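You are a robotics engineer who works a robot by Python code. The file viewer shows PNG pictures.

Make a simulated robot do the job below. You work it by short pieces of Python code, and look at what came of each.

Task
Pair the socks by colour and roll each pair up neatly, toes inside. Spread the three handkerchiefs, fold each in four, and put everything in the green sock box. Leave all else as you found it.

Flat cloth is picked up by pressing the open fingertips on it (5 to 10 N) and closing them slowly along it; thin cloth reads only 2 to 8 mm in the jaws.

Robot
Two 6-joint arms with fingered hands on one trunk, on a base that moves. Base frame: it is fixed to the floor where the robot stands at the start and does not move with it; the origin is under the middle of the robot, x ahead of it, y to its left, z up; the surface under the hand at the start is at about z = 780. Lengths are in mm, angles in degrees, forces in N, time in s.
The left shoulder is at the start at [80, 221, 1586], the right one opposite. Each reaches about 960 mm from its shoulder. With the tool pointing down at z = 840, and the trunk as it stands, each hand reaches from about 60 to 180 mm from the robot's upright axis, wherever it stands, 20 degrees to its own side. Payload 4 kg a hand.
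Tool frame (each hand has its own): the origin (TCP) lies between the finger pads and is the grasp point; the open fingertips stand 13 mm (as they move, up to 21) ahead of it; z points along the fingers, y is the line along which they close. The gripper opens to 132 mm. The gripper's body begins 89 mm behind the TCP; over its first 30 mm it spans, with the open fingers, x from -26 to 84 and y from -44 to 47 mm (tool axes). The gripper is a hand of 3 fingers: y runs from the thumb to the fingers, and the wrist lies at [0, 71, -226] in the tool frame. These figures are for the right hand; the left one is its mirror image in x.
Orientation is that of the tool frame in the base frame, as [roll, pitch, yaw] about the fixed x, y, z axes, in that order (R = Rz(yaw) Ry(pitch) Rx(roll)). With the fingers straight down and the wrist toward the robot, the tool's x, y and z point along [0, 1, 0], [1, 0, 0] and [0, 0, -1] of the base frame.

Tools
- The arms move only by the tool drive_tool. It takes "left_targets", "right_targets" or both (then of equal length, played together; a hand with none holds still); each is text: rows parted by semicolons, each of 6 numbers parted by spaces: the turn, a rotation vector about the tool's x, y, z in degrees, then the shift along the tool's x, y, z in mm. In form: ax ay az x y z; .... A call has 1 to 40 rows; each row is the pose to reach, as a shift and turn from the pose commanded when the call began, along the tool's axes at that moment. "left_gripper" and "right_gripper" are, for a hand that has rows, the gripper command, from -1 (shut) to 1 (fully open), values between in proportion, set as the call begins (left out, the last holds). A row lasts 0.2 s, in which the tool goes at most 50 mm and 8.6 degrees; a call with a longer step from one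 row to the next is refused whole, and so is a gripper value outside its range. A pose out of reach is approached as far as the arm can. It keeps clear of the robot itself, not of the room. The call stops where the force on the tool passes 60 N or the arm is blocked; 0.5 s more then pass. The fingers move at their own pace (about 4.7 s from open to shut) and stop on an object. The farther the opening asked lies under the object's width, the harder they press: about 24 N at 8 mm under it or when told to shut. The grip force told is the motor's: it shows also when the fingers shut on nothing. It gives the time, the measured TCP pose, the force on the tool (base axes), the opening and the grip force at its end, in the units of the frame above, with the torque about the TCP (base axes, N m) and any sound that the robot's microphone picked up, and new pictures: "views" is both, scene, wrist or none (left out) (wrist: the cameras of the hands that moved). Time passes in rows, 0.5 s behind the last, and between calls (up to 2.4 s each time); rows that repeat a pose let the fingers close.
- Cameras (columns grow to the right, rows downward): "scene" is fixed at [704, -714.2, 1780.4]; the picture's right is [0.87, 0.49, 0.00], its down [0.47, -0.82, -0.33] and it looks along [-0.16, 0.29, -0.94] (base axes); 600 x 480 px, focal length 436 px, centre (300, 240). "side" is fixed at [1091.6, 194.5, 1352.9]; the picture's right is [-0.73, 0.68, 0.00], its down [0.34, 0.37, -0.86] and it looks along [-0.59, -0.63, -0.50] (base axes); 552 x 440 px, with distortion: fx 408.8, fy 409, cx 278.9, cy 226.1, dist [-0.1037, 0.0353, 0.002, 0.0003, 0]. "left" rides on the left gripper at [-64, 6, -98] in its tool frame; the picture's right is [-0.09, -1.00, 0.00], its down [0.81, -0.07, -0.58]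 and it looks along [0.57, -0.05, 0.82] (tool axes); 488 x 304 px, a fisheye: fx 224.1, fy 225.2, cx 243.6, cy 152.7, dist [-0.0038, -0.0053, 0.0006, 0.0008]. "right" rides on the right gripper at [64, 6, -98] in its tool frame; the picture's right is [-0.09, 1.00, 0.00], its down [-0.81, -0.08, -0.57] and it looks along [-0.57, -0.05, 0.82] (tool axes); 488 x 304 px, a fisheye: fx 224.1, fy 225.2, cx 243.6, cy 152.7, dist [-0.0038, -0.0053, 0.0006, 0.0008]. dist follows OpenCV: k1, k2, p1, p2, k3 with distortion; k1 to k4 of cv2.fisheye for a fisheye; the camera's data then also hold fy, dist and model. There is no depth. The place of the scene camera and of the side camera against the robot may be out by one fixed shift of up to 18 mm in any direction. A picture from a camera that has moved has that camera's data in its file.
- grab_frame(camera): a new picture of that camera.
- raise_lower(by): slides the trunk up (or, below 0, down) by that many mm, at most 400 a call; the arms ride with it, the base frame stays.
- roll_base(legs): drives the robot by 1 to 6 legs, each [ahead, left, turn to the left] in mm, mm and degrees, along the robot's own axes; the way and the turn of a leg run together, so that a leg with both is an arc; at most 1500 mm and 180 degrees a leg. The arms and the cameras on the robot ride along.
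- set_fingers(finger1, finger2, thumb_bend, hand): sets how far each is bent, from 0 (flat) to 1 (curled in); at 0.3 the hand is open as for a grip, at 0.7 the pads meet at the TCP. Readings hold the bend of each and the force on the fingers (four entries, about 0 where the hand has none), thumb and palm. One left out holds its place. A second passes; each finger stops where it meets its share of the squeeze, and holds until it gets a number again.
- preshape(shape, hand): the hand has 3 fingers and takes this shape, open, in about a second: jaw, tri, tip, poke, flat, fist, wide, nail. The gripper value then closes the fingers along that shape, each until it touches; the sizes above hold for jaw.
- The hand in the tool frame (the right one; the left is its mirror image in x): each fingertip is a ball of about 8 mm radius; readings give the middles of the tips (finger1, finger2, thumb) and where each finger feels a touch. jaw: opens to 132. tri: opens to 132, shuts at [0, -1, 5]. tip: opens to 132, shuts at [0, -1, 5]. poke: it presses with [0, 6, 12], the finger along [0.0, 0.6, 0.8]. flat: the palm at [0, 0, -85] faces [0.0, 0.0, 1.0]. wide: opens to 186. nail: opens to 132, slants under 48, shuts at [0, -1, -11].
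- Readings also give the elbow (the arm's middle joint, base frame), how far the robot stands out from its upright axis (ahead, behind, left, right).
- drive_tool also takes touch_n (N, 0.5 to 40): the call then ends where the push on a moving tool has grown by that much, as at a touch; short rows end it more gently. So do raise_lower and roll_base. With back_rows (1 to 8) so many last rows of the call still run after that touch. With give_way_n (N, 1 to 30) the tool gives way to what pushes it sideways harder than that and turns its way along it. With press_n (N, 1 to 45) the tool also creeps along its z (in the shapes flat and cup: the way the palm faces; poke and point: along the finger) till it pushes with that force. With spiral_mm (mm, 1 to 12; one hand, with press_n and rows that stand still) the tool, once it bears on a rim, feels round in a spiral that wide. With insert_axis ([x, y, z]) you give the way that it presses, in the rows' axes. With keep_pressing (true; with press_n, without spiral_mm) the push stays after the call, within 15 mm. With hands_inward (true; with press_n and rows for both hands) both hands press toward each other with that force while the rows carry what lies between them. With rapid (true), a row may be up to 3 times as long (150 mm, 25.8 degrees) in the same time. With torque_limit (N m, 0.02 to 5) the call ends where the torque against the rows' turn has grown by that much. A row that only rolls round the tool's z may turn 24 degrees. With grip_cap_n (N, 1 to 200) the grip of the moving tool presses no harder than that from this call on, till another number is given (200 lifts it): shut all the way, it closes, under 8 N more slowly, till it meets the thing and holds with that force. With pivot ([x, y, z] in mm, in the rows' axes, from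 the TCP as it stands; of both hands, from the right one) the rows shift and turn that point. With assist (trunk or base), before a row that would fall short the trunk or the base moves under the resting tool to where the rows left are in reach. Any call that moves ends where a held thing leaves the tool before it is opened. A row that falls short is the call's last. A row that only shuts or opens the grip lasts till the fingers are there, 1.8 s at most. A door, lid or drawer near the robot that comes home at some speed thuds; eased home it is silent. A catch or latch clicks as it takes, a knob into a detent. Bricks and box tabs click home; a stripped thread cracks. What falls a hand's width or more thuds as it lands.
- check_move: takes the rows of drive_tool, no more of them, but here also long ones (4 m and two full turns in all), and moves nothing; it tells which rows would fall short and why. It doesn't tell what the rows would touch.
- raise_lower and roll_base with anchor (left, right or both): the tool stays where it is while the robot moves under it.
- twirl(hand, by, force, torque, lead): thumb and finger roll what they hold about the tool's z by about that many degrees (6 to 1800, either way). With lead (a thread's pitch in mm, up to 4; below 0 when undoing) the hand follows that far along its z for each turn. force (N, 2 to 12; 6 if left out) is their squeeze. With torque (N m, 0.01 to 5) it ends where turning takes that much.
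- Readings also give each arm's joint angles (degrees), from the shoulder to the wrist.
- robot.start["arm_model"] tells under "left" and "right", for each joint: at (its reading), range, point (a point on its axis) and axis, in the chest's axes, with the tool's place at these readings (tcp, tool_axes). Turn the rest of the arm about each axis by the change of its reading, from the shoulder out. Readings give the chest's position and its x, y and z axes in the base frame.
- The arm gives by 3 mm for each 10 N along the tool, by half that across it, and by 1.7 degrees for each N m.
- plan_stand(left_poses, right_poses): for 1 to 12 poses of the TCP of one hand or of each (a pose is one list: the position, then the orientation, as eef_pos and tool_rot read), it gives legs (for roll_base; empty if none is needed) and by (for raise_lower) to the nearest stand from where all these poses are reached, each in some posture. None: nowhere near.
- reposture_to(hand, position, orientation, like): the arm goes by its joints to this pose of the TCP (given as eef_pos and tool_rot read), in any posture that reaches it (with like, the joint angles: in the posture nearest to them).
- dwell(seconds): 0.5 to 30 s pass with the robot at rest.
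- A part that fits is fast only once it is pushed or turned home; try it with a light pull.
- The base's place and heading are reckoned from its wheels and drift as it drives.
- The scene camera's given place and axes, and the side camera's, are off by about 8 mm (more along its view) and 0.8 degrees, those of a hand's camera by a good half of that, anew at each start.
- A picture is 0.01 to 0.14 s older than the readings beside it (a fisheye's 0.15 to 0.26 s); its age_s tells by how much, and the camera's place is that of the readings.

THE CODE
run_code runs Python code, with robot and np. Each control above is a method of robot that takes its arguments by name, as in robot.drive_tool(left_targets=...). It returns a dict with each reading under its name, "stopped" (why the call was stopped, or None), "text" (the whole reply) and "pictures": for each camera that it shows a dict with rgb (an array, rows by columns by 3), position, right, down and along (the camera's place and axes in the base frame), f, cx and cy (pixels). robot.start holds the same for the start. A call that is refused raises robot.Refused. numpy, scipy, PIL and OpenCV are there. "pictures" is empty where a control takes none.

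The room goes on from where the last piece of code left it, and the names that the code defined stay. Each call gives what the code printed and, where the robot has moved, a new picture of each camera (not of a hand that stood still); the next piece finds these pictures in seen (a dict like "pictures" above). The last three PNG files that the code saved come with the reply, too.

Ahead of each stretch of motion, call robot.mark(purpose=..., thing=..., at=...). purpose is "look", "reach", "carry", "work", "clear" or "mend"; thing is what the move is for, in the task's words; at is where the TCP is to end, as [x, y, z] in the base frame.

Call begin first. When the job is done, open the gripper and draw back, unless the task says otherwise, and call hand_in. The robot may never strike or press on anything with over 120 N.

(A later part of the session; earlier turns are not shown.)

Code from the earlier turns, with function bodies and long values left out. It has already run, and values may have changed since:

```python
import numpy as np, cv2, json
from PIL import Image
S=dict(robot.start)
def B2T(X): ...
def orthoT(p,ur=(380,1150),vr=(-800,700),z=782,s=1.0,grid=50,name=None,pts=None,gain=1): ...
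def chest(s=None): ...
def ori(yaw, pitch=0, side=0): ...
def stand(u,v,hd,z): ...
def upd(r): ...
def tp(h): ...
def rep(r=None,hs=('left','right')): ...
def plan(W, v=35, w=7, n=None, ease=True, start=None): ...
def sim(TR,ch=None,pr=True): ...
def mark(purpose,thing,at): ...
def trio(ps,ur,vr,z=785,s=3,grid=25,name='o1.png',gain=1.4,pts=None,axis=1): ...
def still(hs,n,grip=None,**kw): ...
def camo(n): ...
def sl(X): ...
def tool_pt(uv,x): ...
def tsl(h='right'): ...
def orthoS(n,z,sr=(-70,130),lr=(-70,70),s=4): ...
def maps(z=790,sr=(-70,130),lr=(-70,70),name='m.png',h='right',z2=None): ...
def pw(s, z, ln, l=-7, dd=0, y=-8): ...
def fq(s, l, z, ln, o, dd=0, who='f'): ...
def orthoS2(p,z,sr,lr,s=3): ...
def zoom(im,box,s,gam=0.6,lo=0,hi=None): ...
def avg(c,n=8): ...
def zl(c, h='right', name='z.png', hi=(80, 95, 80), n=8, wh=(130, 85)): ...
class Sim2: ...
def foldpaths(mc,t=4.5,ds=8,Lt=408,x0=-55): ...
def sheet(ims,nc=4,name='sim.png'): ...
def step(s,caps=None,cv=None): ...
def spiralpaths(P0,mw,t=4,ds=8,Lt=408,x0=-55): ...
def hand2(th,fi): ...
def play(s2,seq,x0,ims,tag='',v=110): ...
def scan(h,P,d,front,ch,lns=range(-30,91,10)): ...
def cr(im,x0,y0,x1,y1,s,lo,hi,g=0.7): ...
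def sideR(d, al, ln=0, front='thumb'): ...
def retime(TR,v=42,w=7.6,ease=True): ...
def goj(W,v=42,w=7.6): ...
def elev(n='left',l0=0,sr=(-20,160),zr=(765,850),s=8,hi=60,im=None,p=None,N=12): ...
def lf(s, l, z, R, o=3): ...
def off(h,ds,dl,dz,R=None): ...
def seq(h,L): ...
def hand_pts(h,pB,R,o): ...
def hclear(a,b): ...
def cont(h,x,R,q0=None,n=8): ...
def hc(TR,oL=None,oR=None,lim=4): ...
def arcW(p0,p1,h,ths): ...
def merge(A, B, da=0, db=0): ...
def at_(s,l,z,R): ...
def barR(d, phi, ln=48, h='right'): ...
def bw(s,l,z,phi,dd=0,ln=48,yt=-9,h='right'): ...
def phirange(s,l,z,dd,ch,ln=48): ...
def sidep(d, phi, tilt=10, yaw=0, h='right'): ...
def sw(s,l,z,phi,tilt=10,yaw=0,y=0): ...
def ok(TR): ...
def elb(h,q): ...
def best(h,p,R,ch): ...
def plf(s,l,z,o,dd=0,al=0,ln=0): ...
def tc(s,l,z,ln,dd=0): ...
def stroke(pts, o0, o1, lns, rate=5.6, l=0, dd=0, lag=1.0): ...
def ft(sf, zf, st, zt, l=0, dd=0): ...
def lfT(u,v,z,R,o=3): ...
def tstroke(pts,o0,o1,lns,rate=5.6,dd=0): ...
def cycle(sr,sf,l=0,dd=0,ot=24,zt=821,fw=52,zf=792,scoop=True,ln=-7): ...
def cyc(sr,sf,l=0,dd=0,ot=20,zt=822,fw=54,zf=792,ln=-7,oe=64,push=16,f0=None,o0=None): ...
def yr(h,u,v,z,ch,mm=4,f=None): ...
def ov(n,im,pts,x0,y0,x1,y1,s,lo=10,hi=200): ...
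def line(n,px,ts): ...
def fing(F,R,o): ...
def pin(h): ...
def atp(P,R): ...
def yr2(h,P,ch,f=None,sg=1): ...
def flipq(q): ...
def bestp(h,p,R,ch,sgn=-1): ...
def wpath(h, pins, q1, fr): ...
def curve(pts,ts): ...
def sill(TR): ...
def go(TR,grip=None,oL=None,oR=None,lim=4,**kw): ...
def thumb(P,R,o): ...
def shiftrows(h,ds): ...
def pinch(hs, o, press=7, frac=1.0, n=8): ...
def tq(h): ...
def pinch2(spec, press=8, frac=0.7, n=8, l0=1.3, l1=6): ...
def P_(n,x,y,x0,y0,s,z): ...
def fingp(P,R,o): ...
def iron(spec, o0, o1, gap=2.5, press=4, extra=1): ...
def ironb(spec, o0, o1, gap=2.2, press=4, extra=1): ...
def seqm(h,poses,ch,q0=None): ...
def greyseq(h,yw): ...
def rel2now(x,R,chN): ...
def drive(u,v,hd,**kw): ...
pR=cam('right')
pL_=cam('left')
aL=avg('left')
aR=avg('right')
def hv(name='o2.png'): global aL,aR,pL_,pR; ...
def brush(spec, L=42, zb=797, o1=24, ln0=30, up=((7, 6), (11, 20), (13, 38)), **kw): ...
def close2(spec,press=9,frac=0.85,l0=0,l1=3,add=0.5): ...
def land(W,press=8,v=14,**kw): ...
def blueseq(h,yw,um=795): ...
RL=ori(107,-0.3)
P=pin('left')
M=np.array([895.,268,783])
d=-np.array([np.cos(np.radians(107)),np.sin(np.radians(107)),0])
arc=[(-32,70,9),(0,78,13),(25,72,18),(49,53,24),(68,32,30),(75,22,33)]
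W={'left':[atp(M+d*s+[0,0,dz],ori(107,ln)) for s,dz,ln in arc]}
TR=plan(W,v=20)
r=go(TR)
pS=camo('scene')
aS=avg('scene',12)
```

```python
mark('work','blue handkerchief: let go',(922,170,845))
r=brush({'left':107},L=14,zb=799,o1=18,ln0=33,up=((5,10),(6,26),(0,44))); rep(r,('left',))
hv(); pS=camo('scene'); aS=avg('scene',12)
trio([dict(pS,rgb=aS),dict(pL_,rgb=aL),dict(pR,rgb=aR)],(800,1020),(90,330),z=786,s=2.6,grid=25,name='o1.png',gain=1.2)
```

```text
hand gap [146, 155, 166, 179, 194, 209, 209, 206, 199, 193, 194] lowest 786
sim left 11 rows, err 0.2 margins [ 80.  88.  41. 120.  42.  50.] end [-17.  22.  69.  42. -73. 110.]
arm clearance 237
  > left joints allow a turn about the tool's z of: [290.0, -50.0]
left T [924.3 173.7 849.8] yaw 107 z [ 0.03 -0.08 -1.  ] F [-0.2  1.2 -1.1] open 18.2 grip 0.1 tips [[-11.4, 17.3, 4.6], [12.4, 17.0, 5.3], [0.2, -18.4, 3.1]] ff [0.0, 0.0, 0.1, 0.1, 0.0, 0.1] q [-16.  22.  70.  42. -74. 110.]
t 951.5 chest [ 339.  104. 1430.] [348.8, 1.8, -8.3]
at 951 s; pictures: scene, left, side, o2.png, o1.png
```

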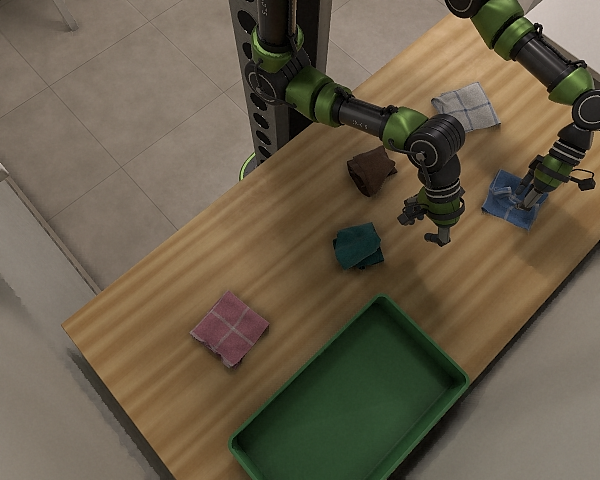

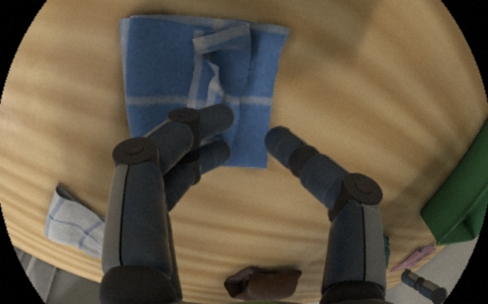

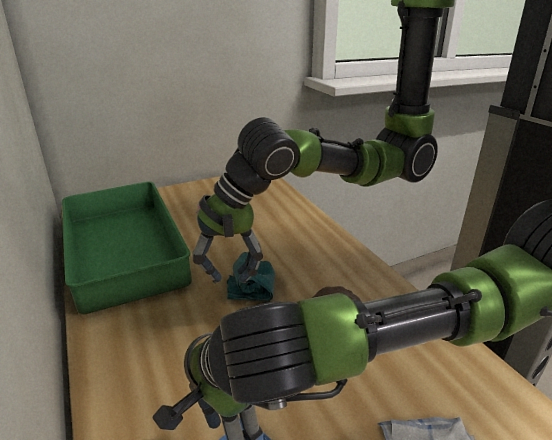

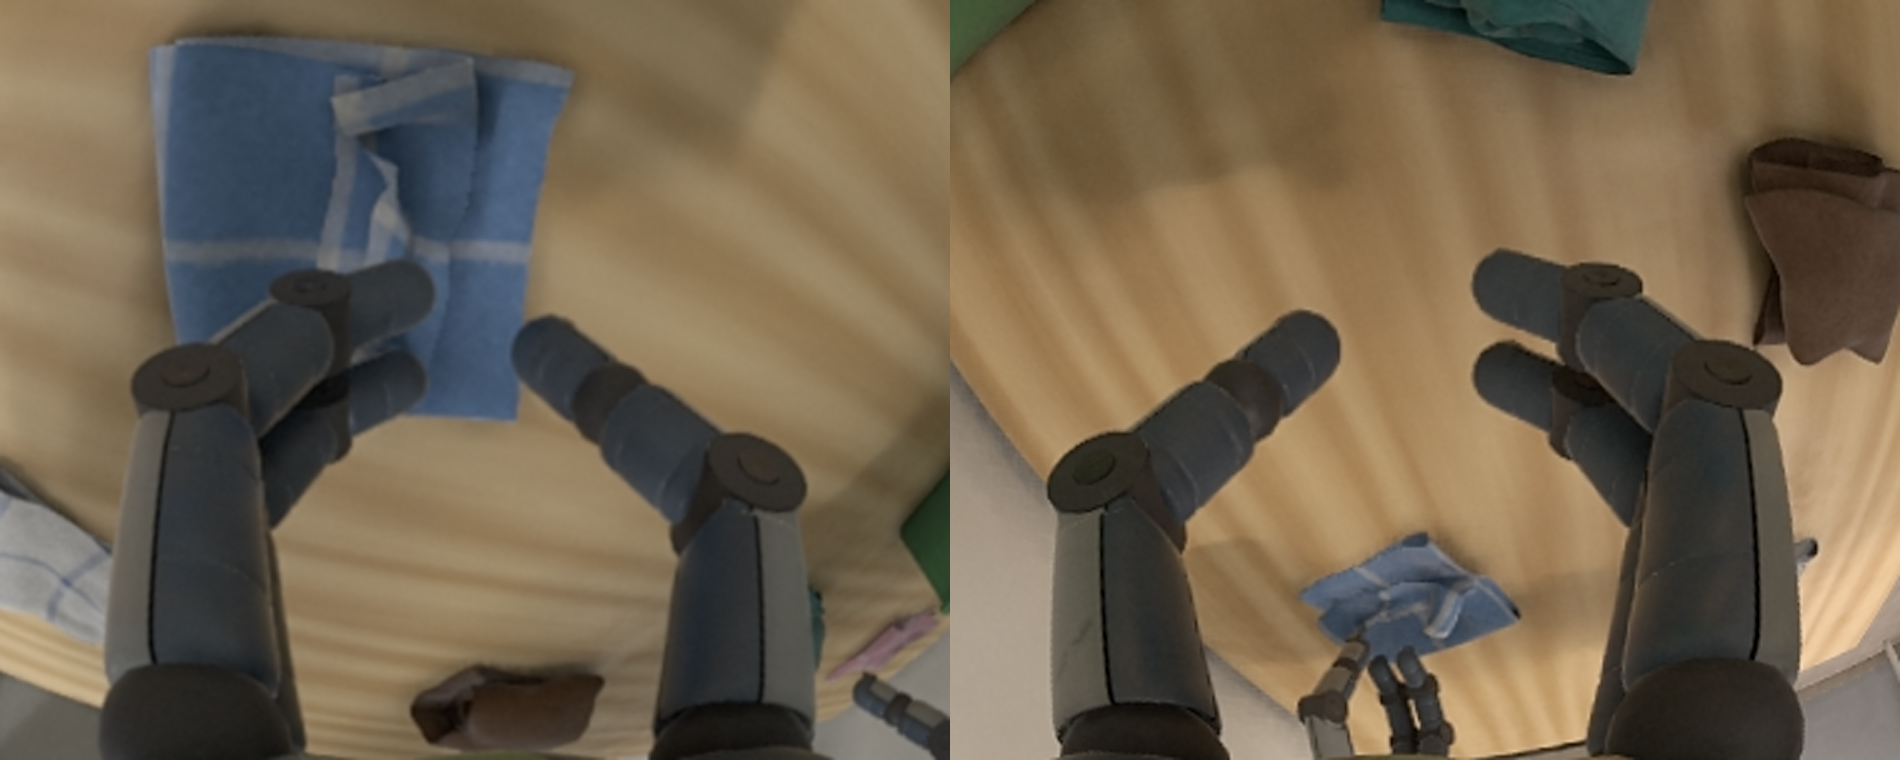

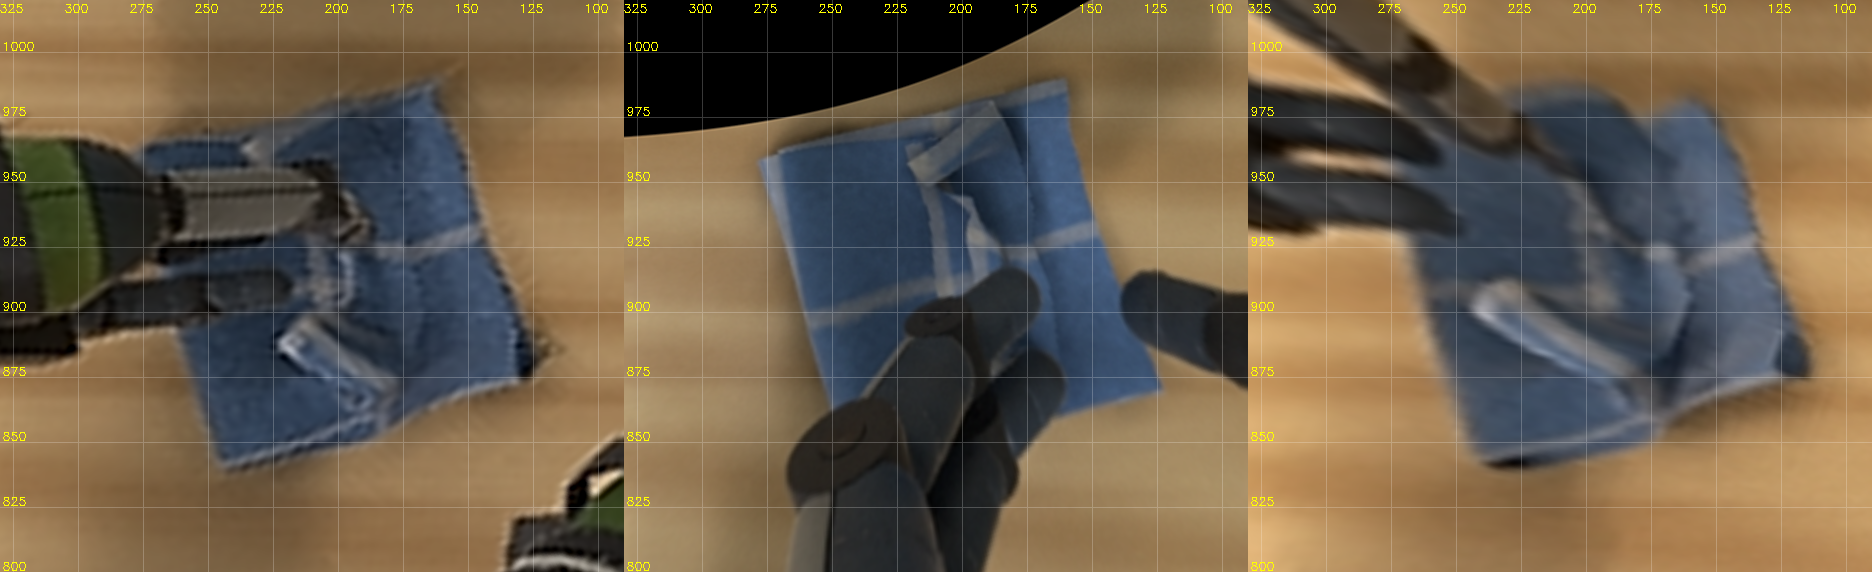

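```python
M=np.array([895.,265,0]); nrm=np.array([np.cos(np.radians(17)),np.sin(np.radians(17)),0])
def ironat(h,F,yaw,o1,via=None,zc=794.5,gap=2.5):
    R=ori(yaw,-4); W=([via] if via else [])+[fingp((F[0],F[1],826),R,4),fingp((F[0],F[1],zc),R,4)]
    r=go(plan({h:W},v=22),grip={h:4})
    if r['stopped']: return r
    r=still([h],3,press_n=4); print(tp(h).round(1),tq(h),S[h+'_opening'])
    return iron({h:yaw},4,{h:o1},gap=gap)
mark('work','blue handkerchief: smooth the hem flat',(912,190,796))
F=M+d*24-nrm*8
r=ironat('left',F,107,100,via=((906,215,850),ori(107,-4))); rep(r,('left',))
hv(); pS=camo('scene'); aS=avg('scene',12)
trio([dict(pS,rgb=aS),dict(pL_,rgb=aL),dict(pR,rgb=aR)],(800,1020),(90,330),z=786,s=2.6,grid=25,name='o1.png',gain=1.2)
```

```text
hand gap [200, 211, 221, 234, 240, 245, 247] lowest 785
sim left 7 rows, err 0.2 margins [ 91.  83.  66. 121.  37.  63.] end [-11.  18.  68.  43. -73. 101.]
arm clearance 276
[897.3 230.2 796.6] (array([ 0.331, -0.058, -0.015]), array([0.3, 2.1, 1.8])) 4.3
hand gap [241, 239, 237, 235, 232, 230, 227, 225, 222, 220, 217, 215, 212, 210, 207, 205, 203, 202, 202] lowest 781
sim left 19 rows, err 0.1 margins [ 90.  84.  59. 122.  43.  66.] end [-17.  22.  61.  39. -68. 106.]
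arm clearance 271
  > left joints allow a turn about the tool's z of: [70.0, -50.0]
left T [911.5 184.4 795.1] yaw 107 z [ 0.  0. -1.] F [-0.9  2.7  3.5] open 98.7 grip 0.0 tips [[-12.3, 58.2, 5.4], [11.8, 58.2, 5.2], [0.0, -59.4, 4.0]] ff [0.1, 0.0, 0.0, 0.0, 0.0, 0.0] q [-18.  22.  62.  38. -68. 106.]
t 958.6 chest [ 339.  104. 1430.] [348.8, 1.8, -8.3]
at 959 s; pictures: scene, left, side, o2.png, o1.png
```

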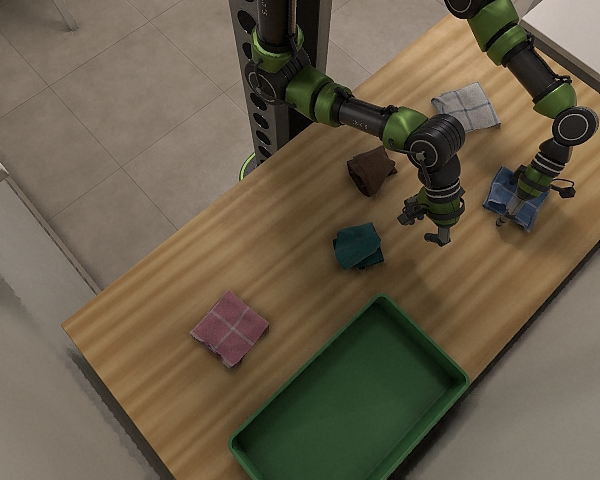

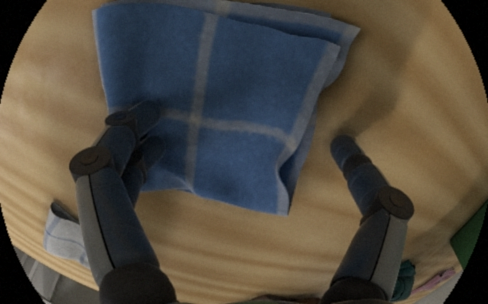

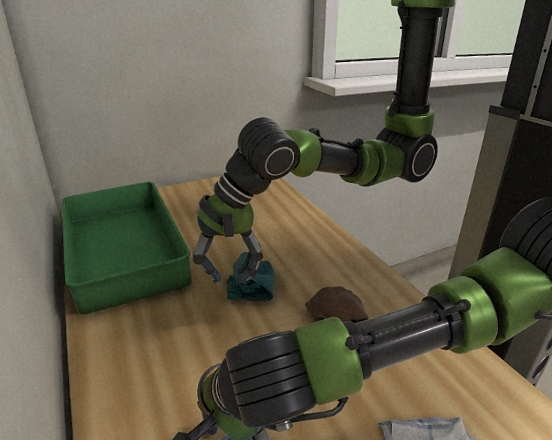

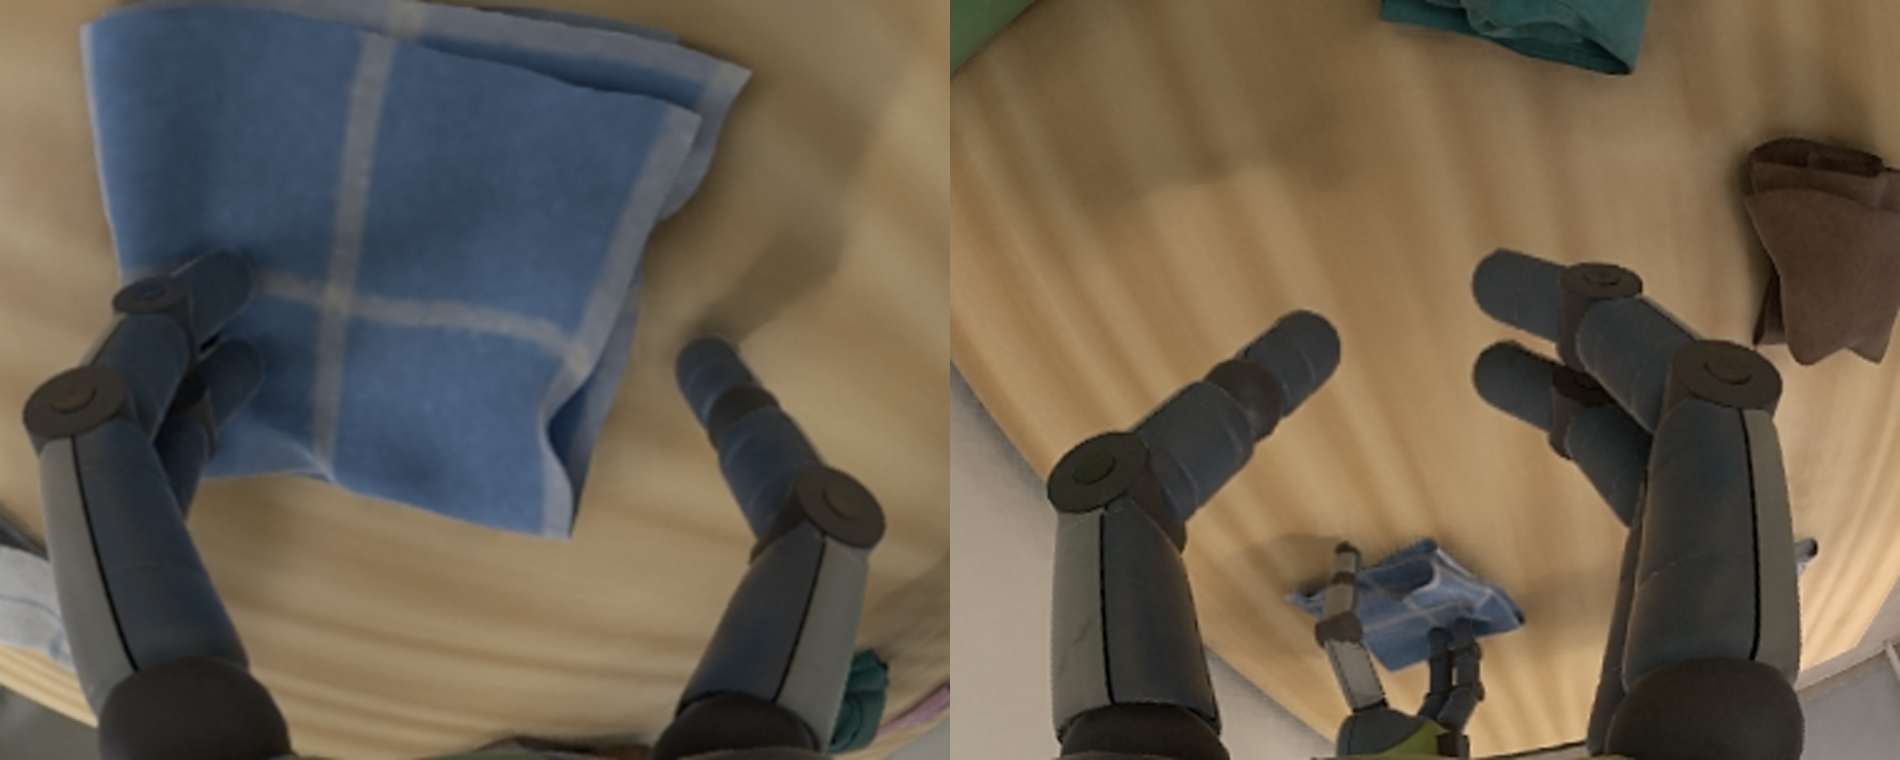

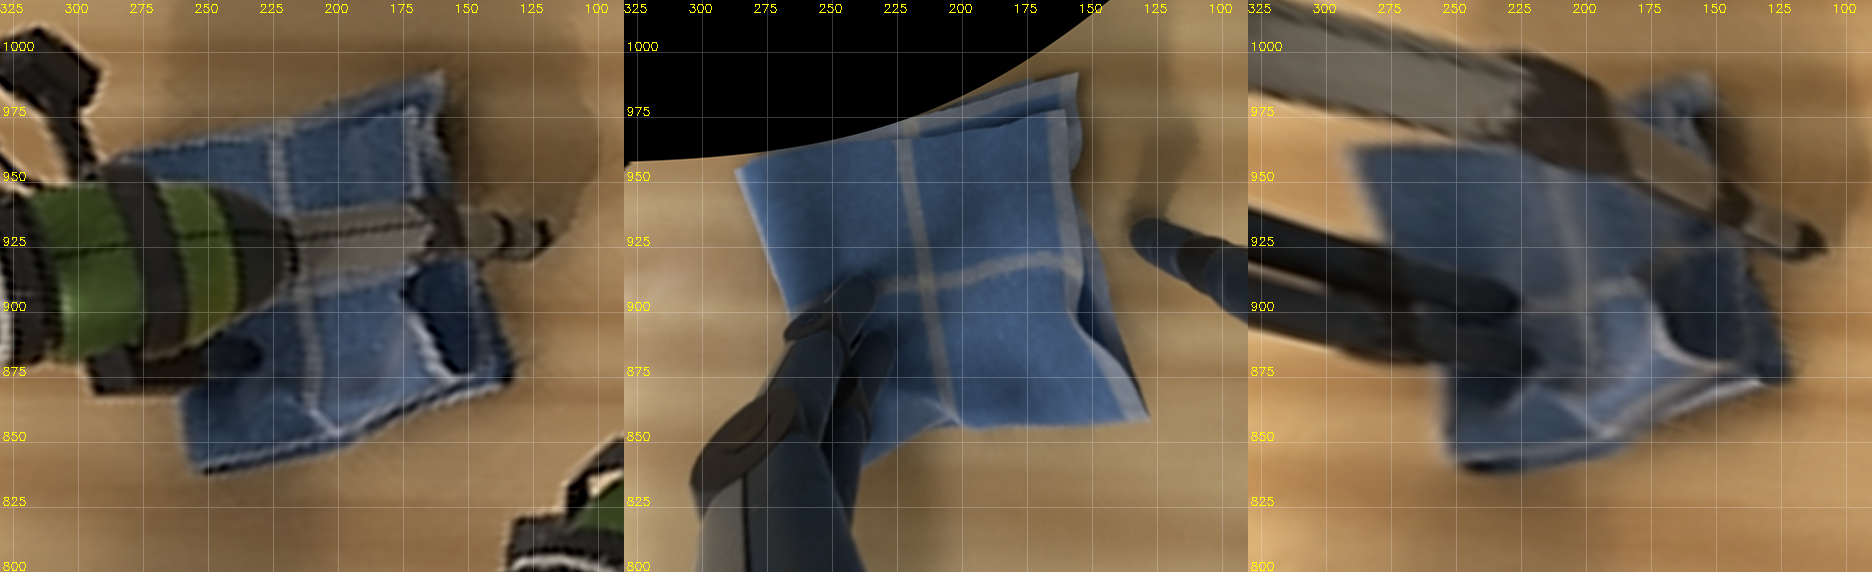

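```python
ch=chest()
for h in('left','right'):
    print(h,'blue',seqm(h,[((902,252,825),ori(105,0)),((902,252,795),ori(105,0)),((890,240,930),ori(105,0))],ch))
    for yw in (72,80): print(h,'grey',yw,seqm(h,[((672,362,825),ori(yw,0)),((672,362,795),ori(yw,0)),((672,350,930),ori(yw,0))],ch))
pS=camo('scene'); pD=camo('side'); aD=avg('side',10)
ims=[orthoT(dict(pS,rgb=aS),ur=(560,1130),vr=(-700,-80),z=z,s=1.5,grid=50,gain=1.3) for z in(783,860)]
Image.fromarray(np.concatenate(ims,1)).save('o1.png')
trio([dict(pS,rgb=aS)],(540,780),(190,440),z=786,s=3,grid=25,name='o2.png',gain=1.2)
```

```text
left blue ([36, 40, 22], [array([-10.,  19.,  71.,  39., -79., 103.]), array([-10.,  20.,  64.,  40., -75.,  99.]), array([-11.,  18.,  90.,  38., -93., 115.])])
left grey 72 ([-1, 3, -14], [array([   9.,   -9.,  105.,   36., -116.,   66.]), array([   9.,   -8.,   99.,   35., -112.,   62.]), array([   6.,   -7.,  120.,   44., -129.,   81.])])
left grey 80 ([3, 7, -9], [array([   9.,  -10.,  106.,   38., -112.,   72.]), array([   9.,  -10.,  100.,   37., -108.,   69.]), array([   7.,   -8.,  122.,   44., -124.,   87.])])
right blue ([15, -214, 0], [array([-36.,  46.,  25., -34., -93., -56.]), array([-36.,  55.,   1., -34., -81., -48.]), array([ -36.,   35.,   63.,  -38., -115.,  -72.])])
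right grey 72 ([-3, 6, -25], [array([ -57.,   37.,   41.,   -5., -118.,   -8.]), array([ -57.,   42.,   27.,   -5., -109.,   -7.]), array([ -56.,   32.,   68.,   -7., -140.,  -11.])])
right grey 80 ([-3, 6, -24], [array([ -58.,   37.,   42.,  -10., -118.,  -16.]), array([ -58.,   41.,   29.,   -9., -109.,  -14.]), array([ -57.,   32.,   69.,  -14., -139.,  -22.])])
at 959 s; pictures: o1.png, o2.png
```

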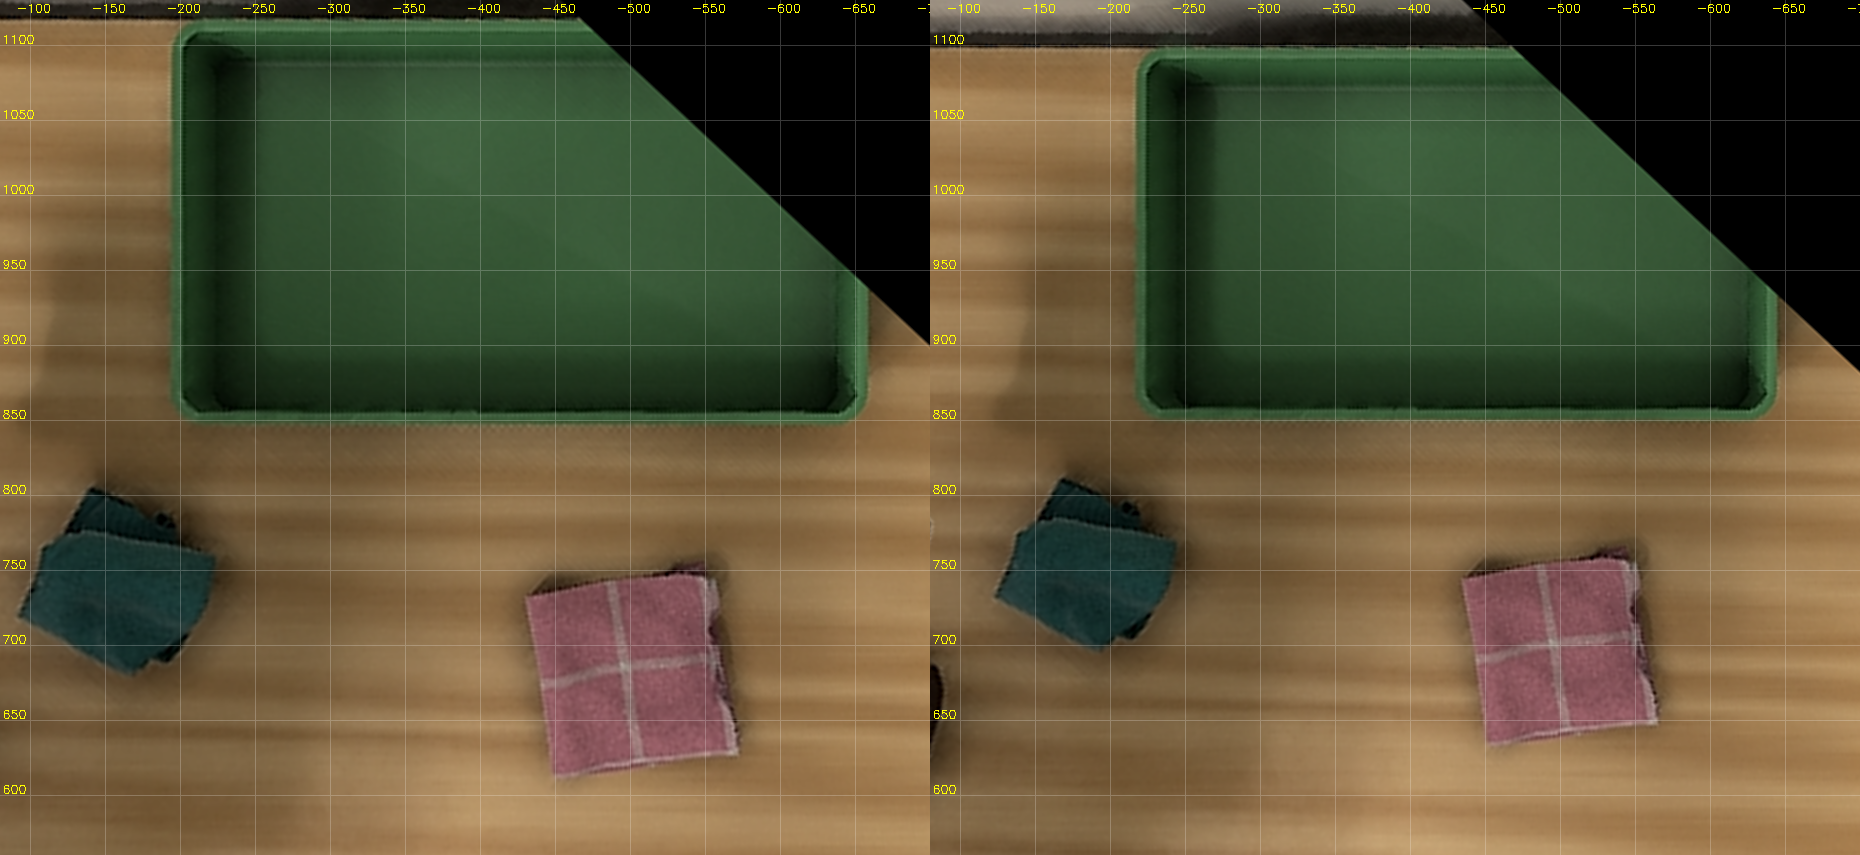

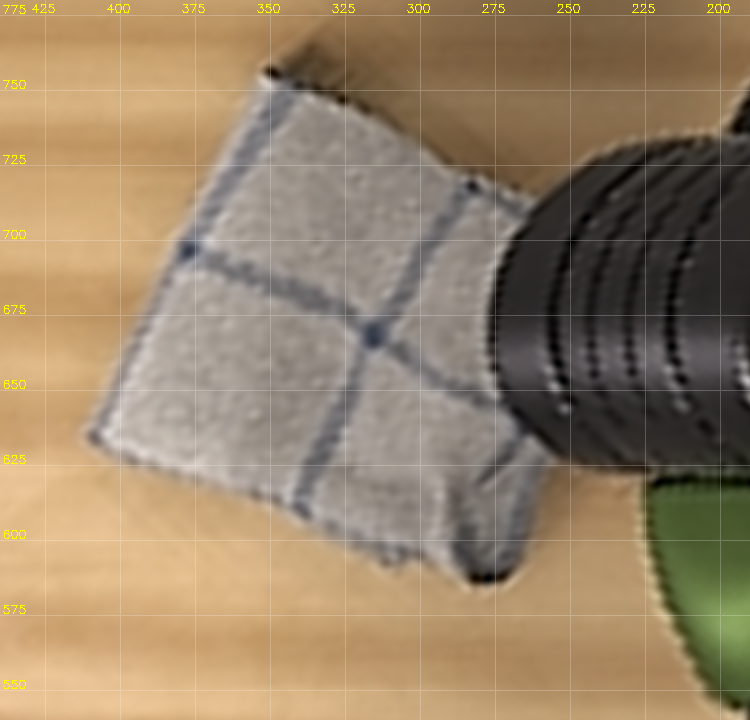

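```python
gB=[((902,252,825),ori(105,0)),((902,252,795),ori(105,0)),((880,240,930),ori(105,18))]
gG=[((686,364,825),ori(66,0)),((686,364,795),ori(66,0)),((680,350,930),ori(80,22))]
res=[]
for bu in(300,335):
  for bv in(170,230,290):
    for hd in(0,8):
      for z in(1430,1460,1490):
        ch=stand(bu,bv,hd,z); a=seqm('right',gB,ch)[0]; b=seqm('left',gG,ch)[0]; res.append((min(a+b),bu,bv,hd,z,a,b))
for x in sorted(res,reverse=True)[:6]: print(x)
def boxseq(v1):  # v1: where the pinched edge ends
    return [((975,v1+110,950),ori(92,12)),atp((975,v1+90,880),ori(92,15)),atp((975,v1+30,810),ori(92,30)),((975,v1+60,800),ori(92,-4)),((975,v1+10,800),ori(92,0))]
res=[]
for bv in(-300,-360,-420):
    for hd in(-8,0,8):
      for z in(1430,1390,1350):
        ch=stand(335,bv,hd,z); a=seqm('right',boxseq(-550),ch)[0]; b=seqm('left',boxseq(-550),ch)[0]; res.append((min(a+b),bv,hd,z,a,b))
for x in sorted(res,reverse=True)[:8]: print(x)
print([x for x in res if x[1]==-300 and x[2]==0])
```

```text
(15, 300, 290, 8, 1490, [30, 22, 15], [22, 26, 17])
(14, 335, 290, 0, 1490, [29, 21, 14], [14, 14, 16])
(12, 335, 290, 8, 1490, [26, 31, 12], [15, 17, 15])
(12, 300, 290, 0, 1460, [29, 16, 13], [14, 15, 12])
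(11, 335, 230, 8, 1490, [25, 22, 11], [12, 14, 15])
(11, 300, 290, 8, 1460, [25, 30, 11], [18, 22, 12])
(1, -420, -8, 1350, [1, 9, 23, 9, 20], [12, 21, 17, 38, 43])
(-220, -420, -8, 1390, [6, 15, 31, -220, 13], [17, 27, -219, 44, 34])
(-227, -420, 0, 1350, [-4, 5, 18, 14, 15], [16, 25, -227, 40, 28])
(-231, -360, -8, 1350, [1, 9, -41, 20, 21], [17, 27, -231, 44, 31])
(-241, -420, -8, 1430, [12, 23, 18, -241, -222], [22, 33, -237, 32, 17])
(-245, -420, 0, 1390, [1, 10, 25, 21, 22], [21, 31, -245, 28, 2])
(-247, -360, -8, 1390, [5, 15, -32, 2, 26], [22, 32, -247, 34, 12])
(-255, -420, 8, 1350, [-7, 1, 15, 10, 12], [20, 31, -255, 22, -211])
[(-322, -300, 0, 1430, [8, 18, 35, 27, 33], [29, -229, -322, -255, -281]), (-305, -300, 0, 1390, [3, 12, -44, 23, 26], [33, -207, -305, -228, -262]), (-290, -300, 0, 1350, [-2, 7, 20, 17, 20], [28, 19, -290, -207, -242])]
at 959 s; pictures: none, as the robot has not moved
```

```python
mark('reach','folded grey and blue handkerchiefs',(686,364,850))
r=go(plan({'left':[((911,185,835),ori(107,0))]},n=3),grip={'left':44})
r=upd(robot.raise_lower(by=60)); rep(r,())
chN=stand(320,260,6,1490)
pL,RL=rel2now((686,364,850),ori(68,3),chN); pR_,RR_=rel2now((902,252,850),ori(105,0),chN); print(B2T(pL),B2T(pR_))
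W={'left':[((800,230,885),ori(88,3)),(tuple(B2T(pL)),RL)],'right':[((880,0,900),ori(135,0)),(tuple(B2T(pR_)),RR_)]}
TR=plan(W,v=40,w=7.5); hc(TR,44,44); print(sim(TR),ok(TR))
```

```text
hand gap [195, 193, 191] lowest 794
sim left 3 rows, err 0.3 margins [ 89.  87.  62. 126.  41.  61.] end [-18.  21.  69.  37. -74. 111.]
arm clearance 271
t 961.5 chest [ 339.  104. 1490.] [348.8, 1.8, -8.3]
[699.32379711 222.54505937 849.34536788] [919.6055191  119.23494718 848.85185555]
hand gap [188, 174, 150, 125, 104, 85, 76, 78, 92, 93] lowest 833
sim left 10 rows, err 0.2 margins [ 89.  60.  51. 126.  18.  63.] end [-18.  -6.  96.  37. -97.  82.]
sim right 10 rows, err 0.0 margins [ 83.  57.  30. 124.  24.  19.] end [-24.  28.  52. -38. -91. -72.]
arm clearance 136
True True
at 962 s; pictures: scene, right, left, side
```

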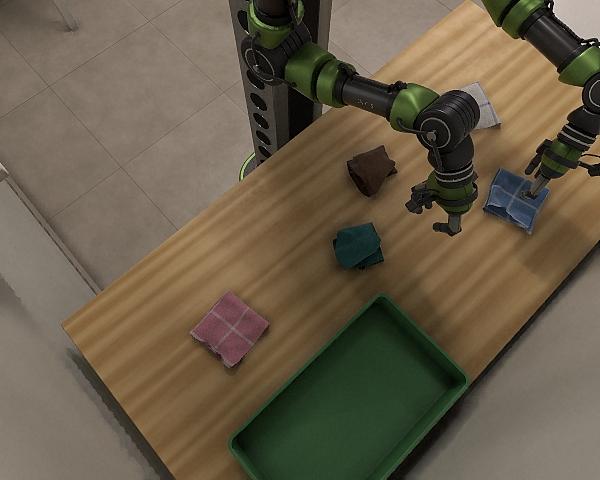

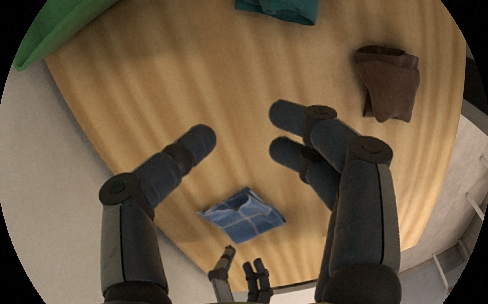

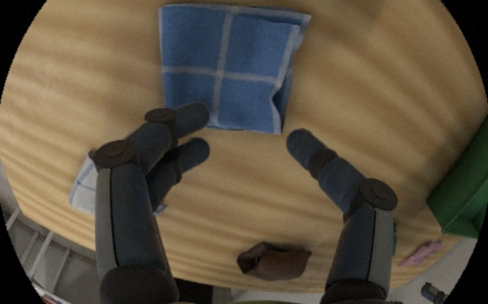

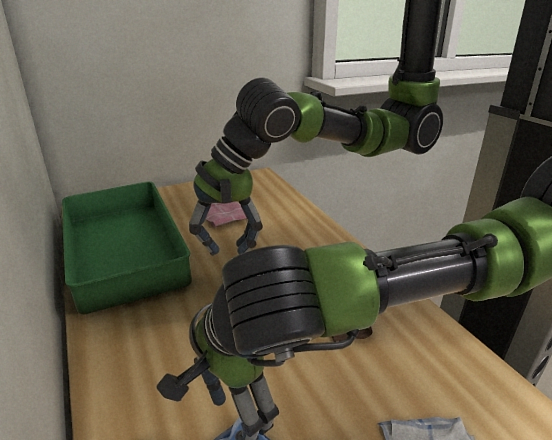

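```python
r=go(TR,grip={'left':44,'right':44}); rep(r)
if not r['stopped']: r=drive(320,260,6); rep(r)
hv(); pS=camo('scene'); aS=avg('scene',12)
Image.fromarray(np.concatenate([orthoT(dict(pL_,rgb=aL),ur=(560,790),vr=(210,450),z=782,s=3.5,grid=25,gain=1.2),orthoT(dict(pR,rgb=aR),ur=(800,1030),vr=(100,340),z=782,s=3.5,grid=25,gain=1.2)],1)).save('o1.png')
```

```text
hand gap [188, 174, 151, 127, 104, 85, 76, 78, 92, 93] lowest 833
sim left 10 rows, err 0.2 margins [ 89.  60.  51. 126.  18.  63.] end [-18.  -6.  96.  37. -97.  82.]
sim right 10 rows, err 0.0 margins [ 83.  57.  30. 124.  24.  19.] end [-24.  28.  52. -38. -91. -72.]
arm clearance 136
  > left joints allow a turn about the tool's z of: [30.0, -80.0]
  > right joints allow a turn about the tool's z of: [250.0, -90.0]
left T [699.3 221.7 850.4] yaw 71 z [ 0.01  0.05 -1.  ] F [-0.9  1.3 -0.8] open 43.9 grip 0.1 tips [[-12.4, 29.4, 4.3], [12.8, 29.6, 5.4], [-0.3, -30.7, 3.7]] ff [0.1, 0.1, 0.0, 0.0, 0.0, 0.0] q [-18.  -6.  97.  37. -96.  83.]
right T [920.6 118.8 849.9] yaw 107 z [ 0.   -0.01 -1.  ] F [-0.9  0.3  0.6] open 44.2 grip 0.1 tips [[12.5, 30.1, 4.9], [-11.0, 29.8, 4.6], [0.1, -30.6, 3.8]] ff [0.0, 0.1, 0.1, 0.0, 0.1, 0.0] q [-24.  27.  53. -39. -92. -72.]
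t 964.5 chest [ 339.  105. 1490.] [348.8, 1.8, -8.3]
left T [691.7 361.6 850.1] yaw 69 z [ 0.02  0.05 -1.  ] F [-1.3  1.4 -0.8] open 43.9 grip 0.1 tips [[-12.4, 29.4, 4.3], [12.8, 29.6, 5.4], [-0.3, -30.7, 3.7]] ff [0.0, 0.0, 0.1, 0.1, 0.0, 0.0] q [-18.  -6.  97.  37. -96.  83.]
right T [908.8 250.9 850.2] yaw 105 z [-0.  0. -1.] F [-0.2  0.9  0.2] open 44.2 grip 0.0 tips [[12.5, 30.1, 4.9], [-11.0, 29.8, 4.6], [0.1, -30.6, 3.8]] ff [0.0, 0.0, 0.1, 0.0, 0.1, 0.0] q [-24.  27.  53. -38. -92. -72.]
t 966.8 chest [ 327.  259. 1490.] [385.1, 154.8, -10.8]
at 967 s; pictures: scene, right, left, side, o2.png, o1.png
```

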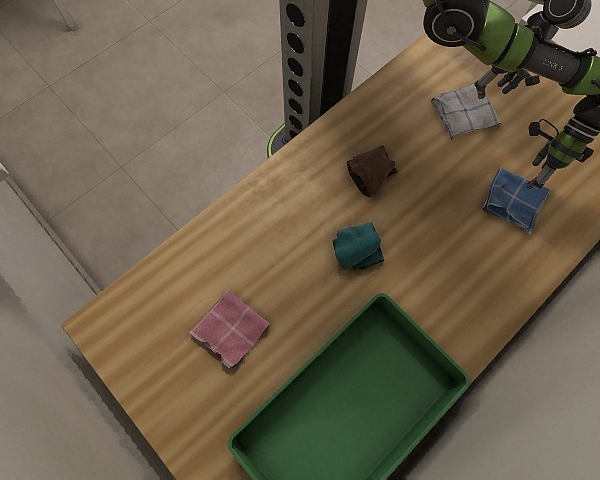

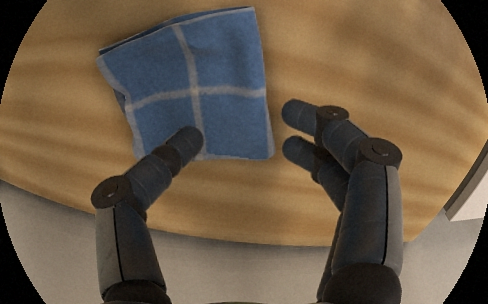

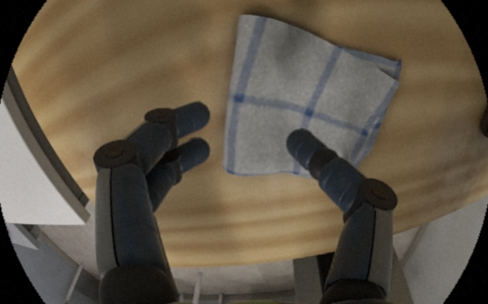

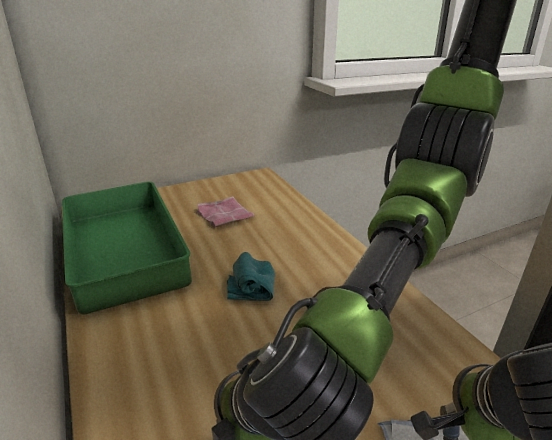

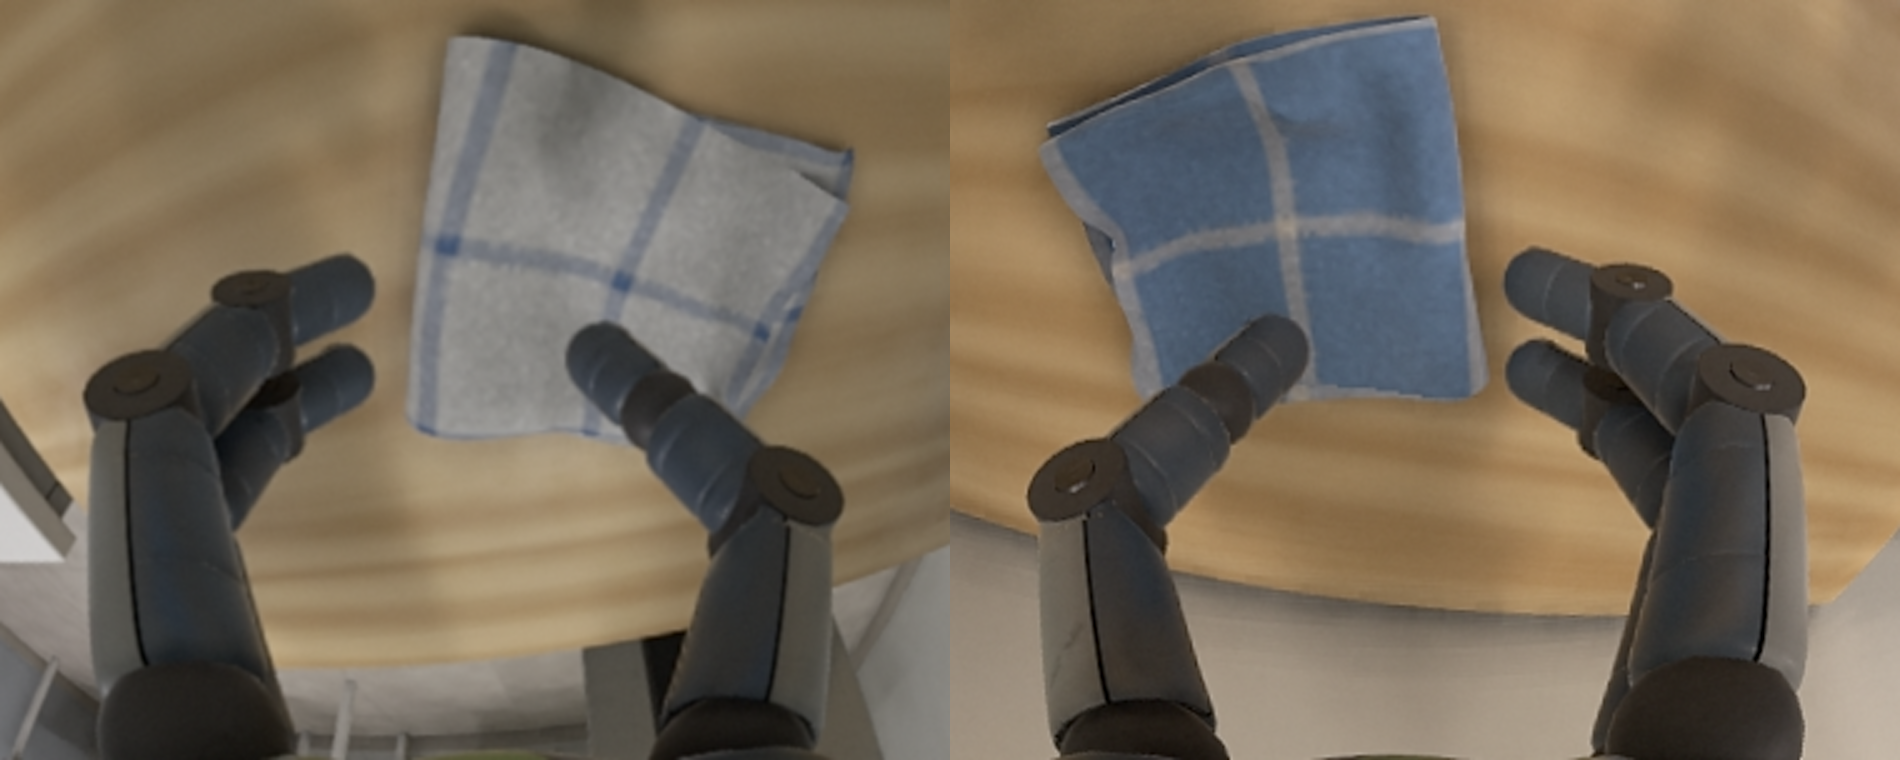

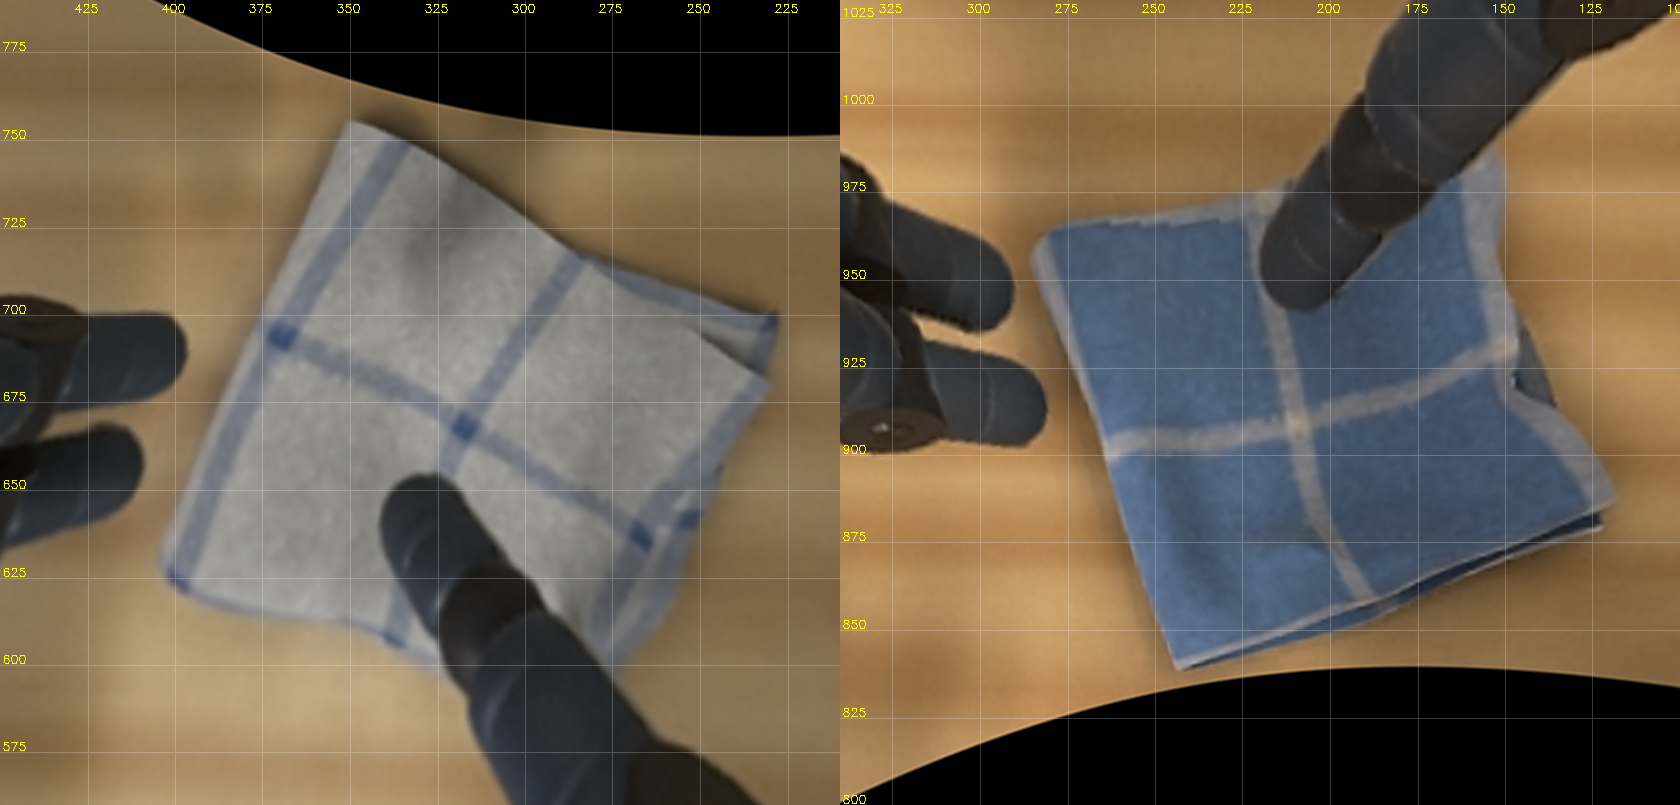

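```python
mark('reach','folded grey and blue handkerchiefs: their folded edges',(686,361,796))
RL=ori(68,-1.3); RR=ori(109,-1.1)
r=land({'left':[fingp((697.2,388.5,815),RL,44),fingp((697.2,388.5,793),RL,44)],'right':[fingp((894.4,275,815),RR,44),fingp((894.4,275,793),RR,44)]},press=9,v=18); hv()
```

```text
hand gap [95, 99, 97, 97, 97] lowest 784
sim left 5 rows, err 0.3 margins [ 89.  60.  51. 124.  19.  90.] end [-16.  -5.  86.  40. -91.  75.]
sim right 5 rows, err 0.2 margins [ 82.  93.  35. 123.  25. 100.] end [-25.  31.  37. -41. -81. -67.]
arm clearance 138
left free [ 0.   1.6 -0.2] F 14.1 centre of load y 8.2 (+ = fingers) x 5.6 [4.5, 4.3, 0.1, 0.0, 0.0, 0.0] [[-12.4, 29.4, 4.3], [12.8, 29.6, 5.4], [-0.3, -30.7, 3.7]] [685.8 361.4 794.7]
right free [0.2 0.9 0. ] F 14.2 centre of load y 12.4 (+ = fingers) x 9.3 [5.9, 5.0, 0.0, 0.1, 0.1, 0.0] [[11.8, 28.7, 5.4], [-11.0, 29.8, 4.6], [0.0, -31.7, 4.3]] [904.6 247.8 794.3]
at 970 s; pictures: scene, right, left, side, o2.png
```

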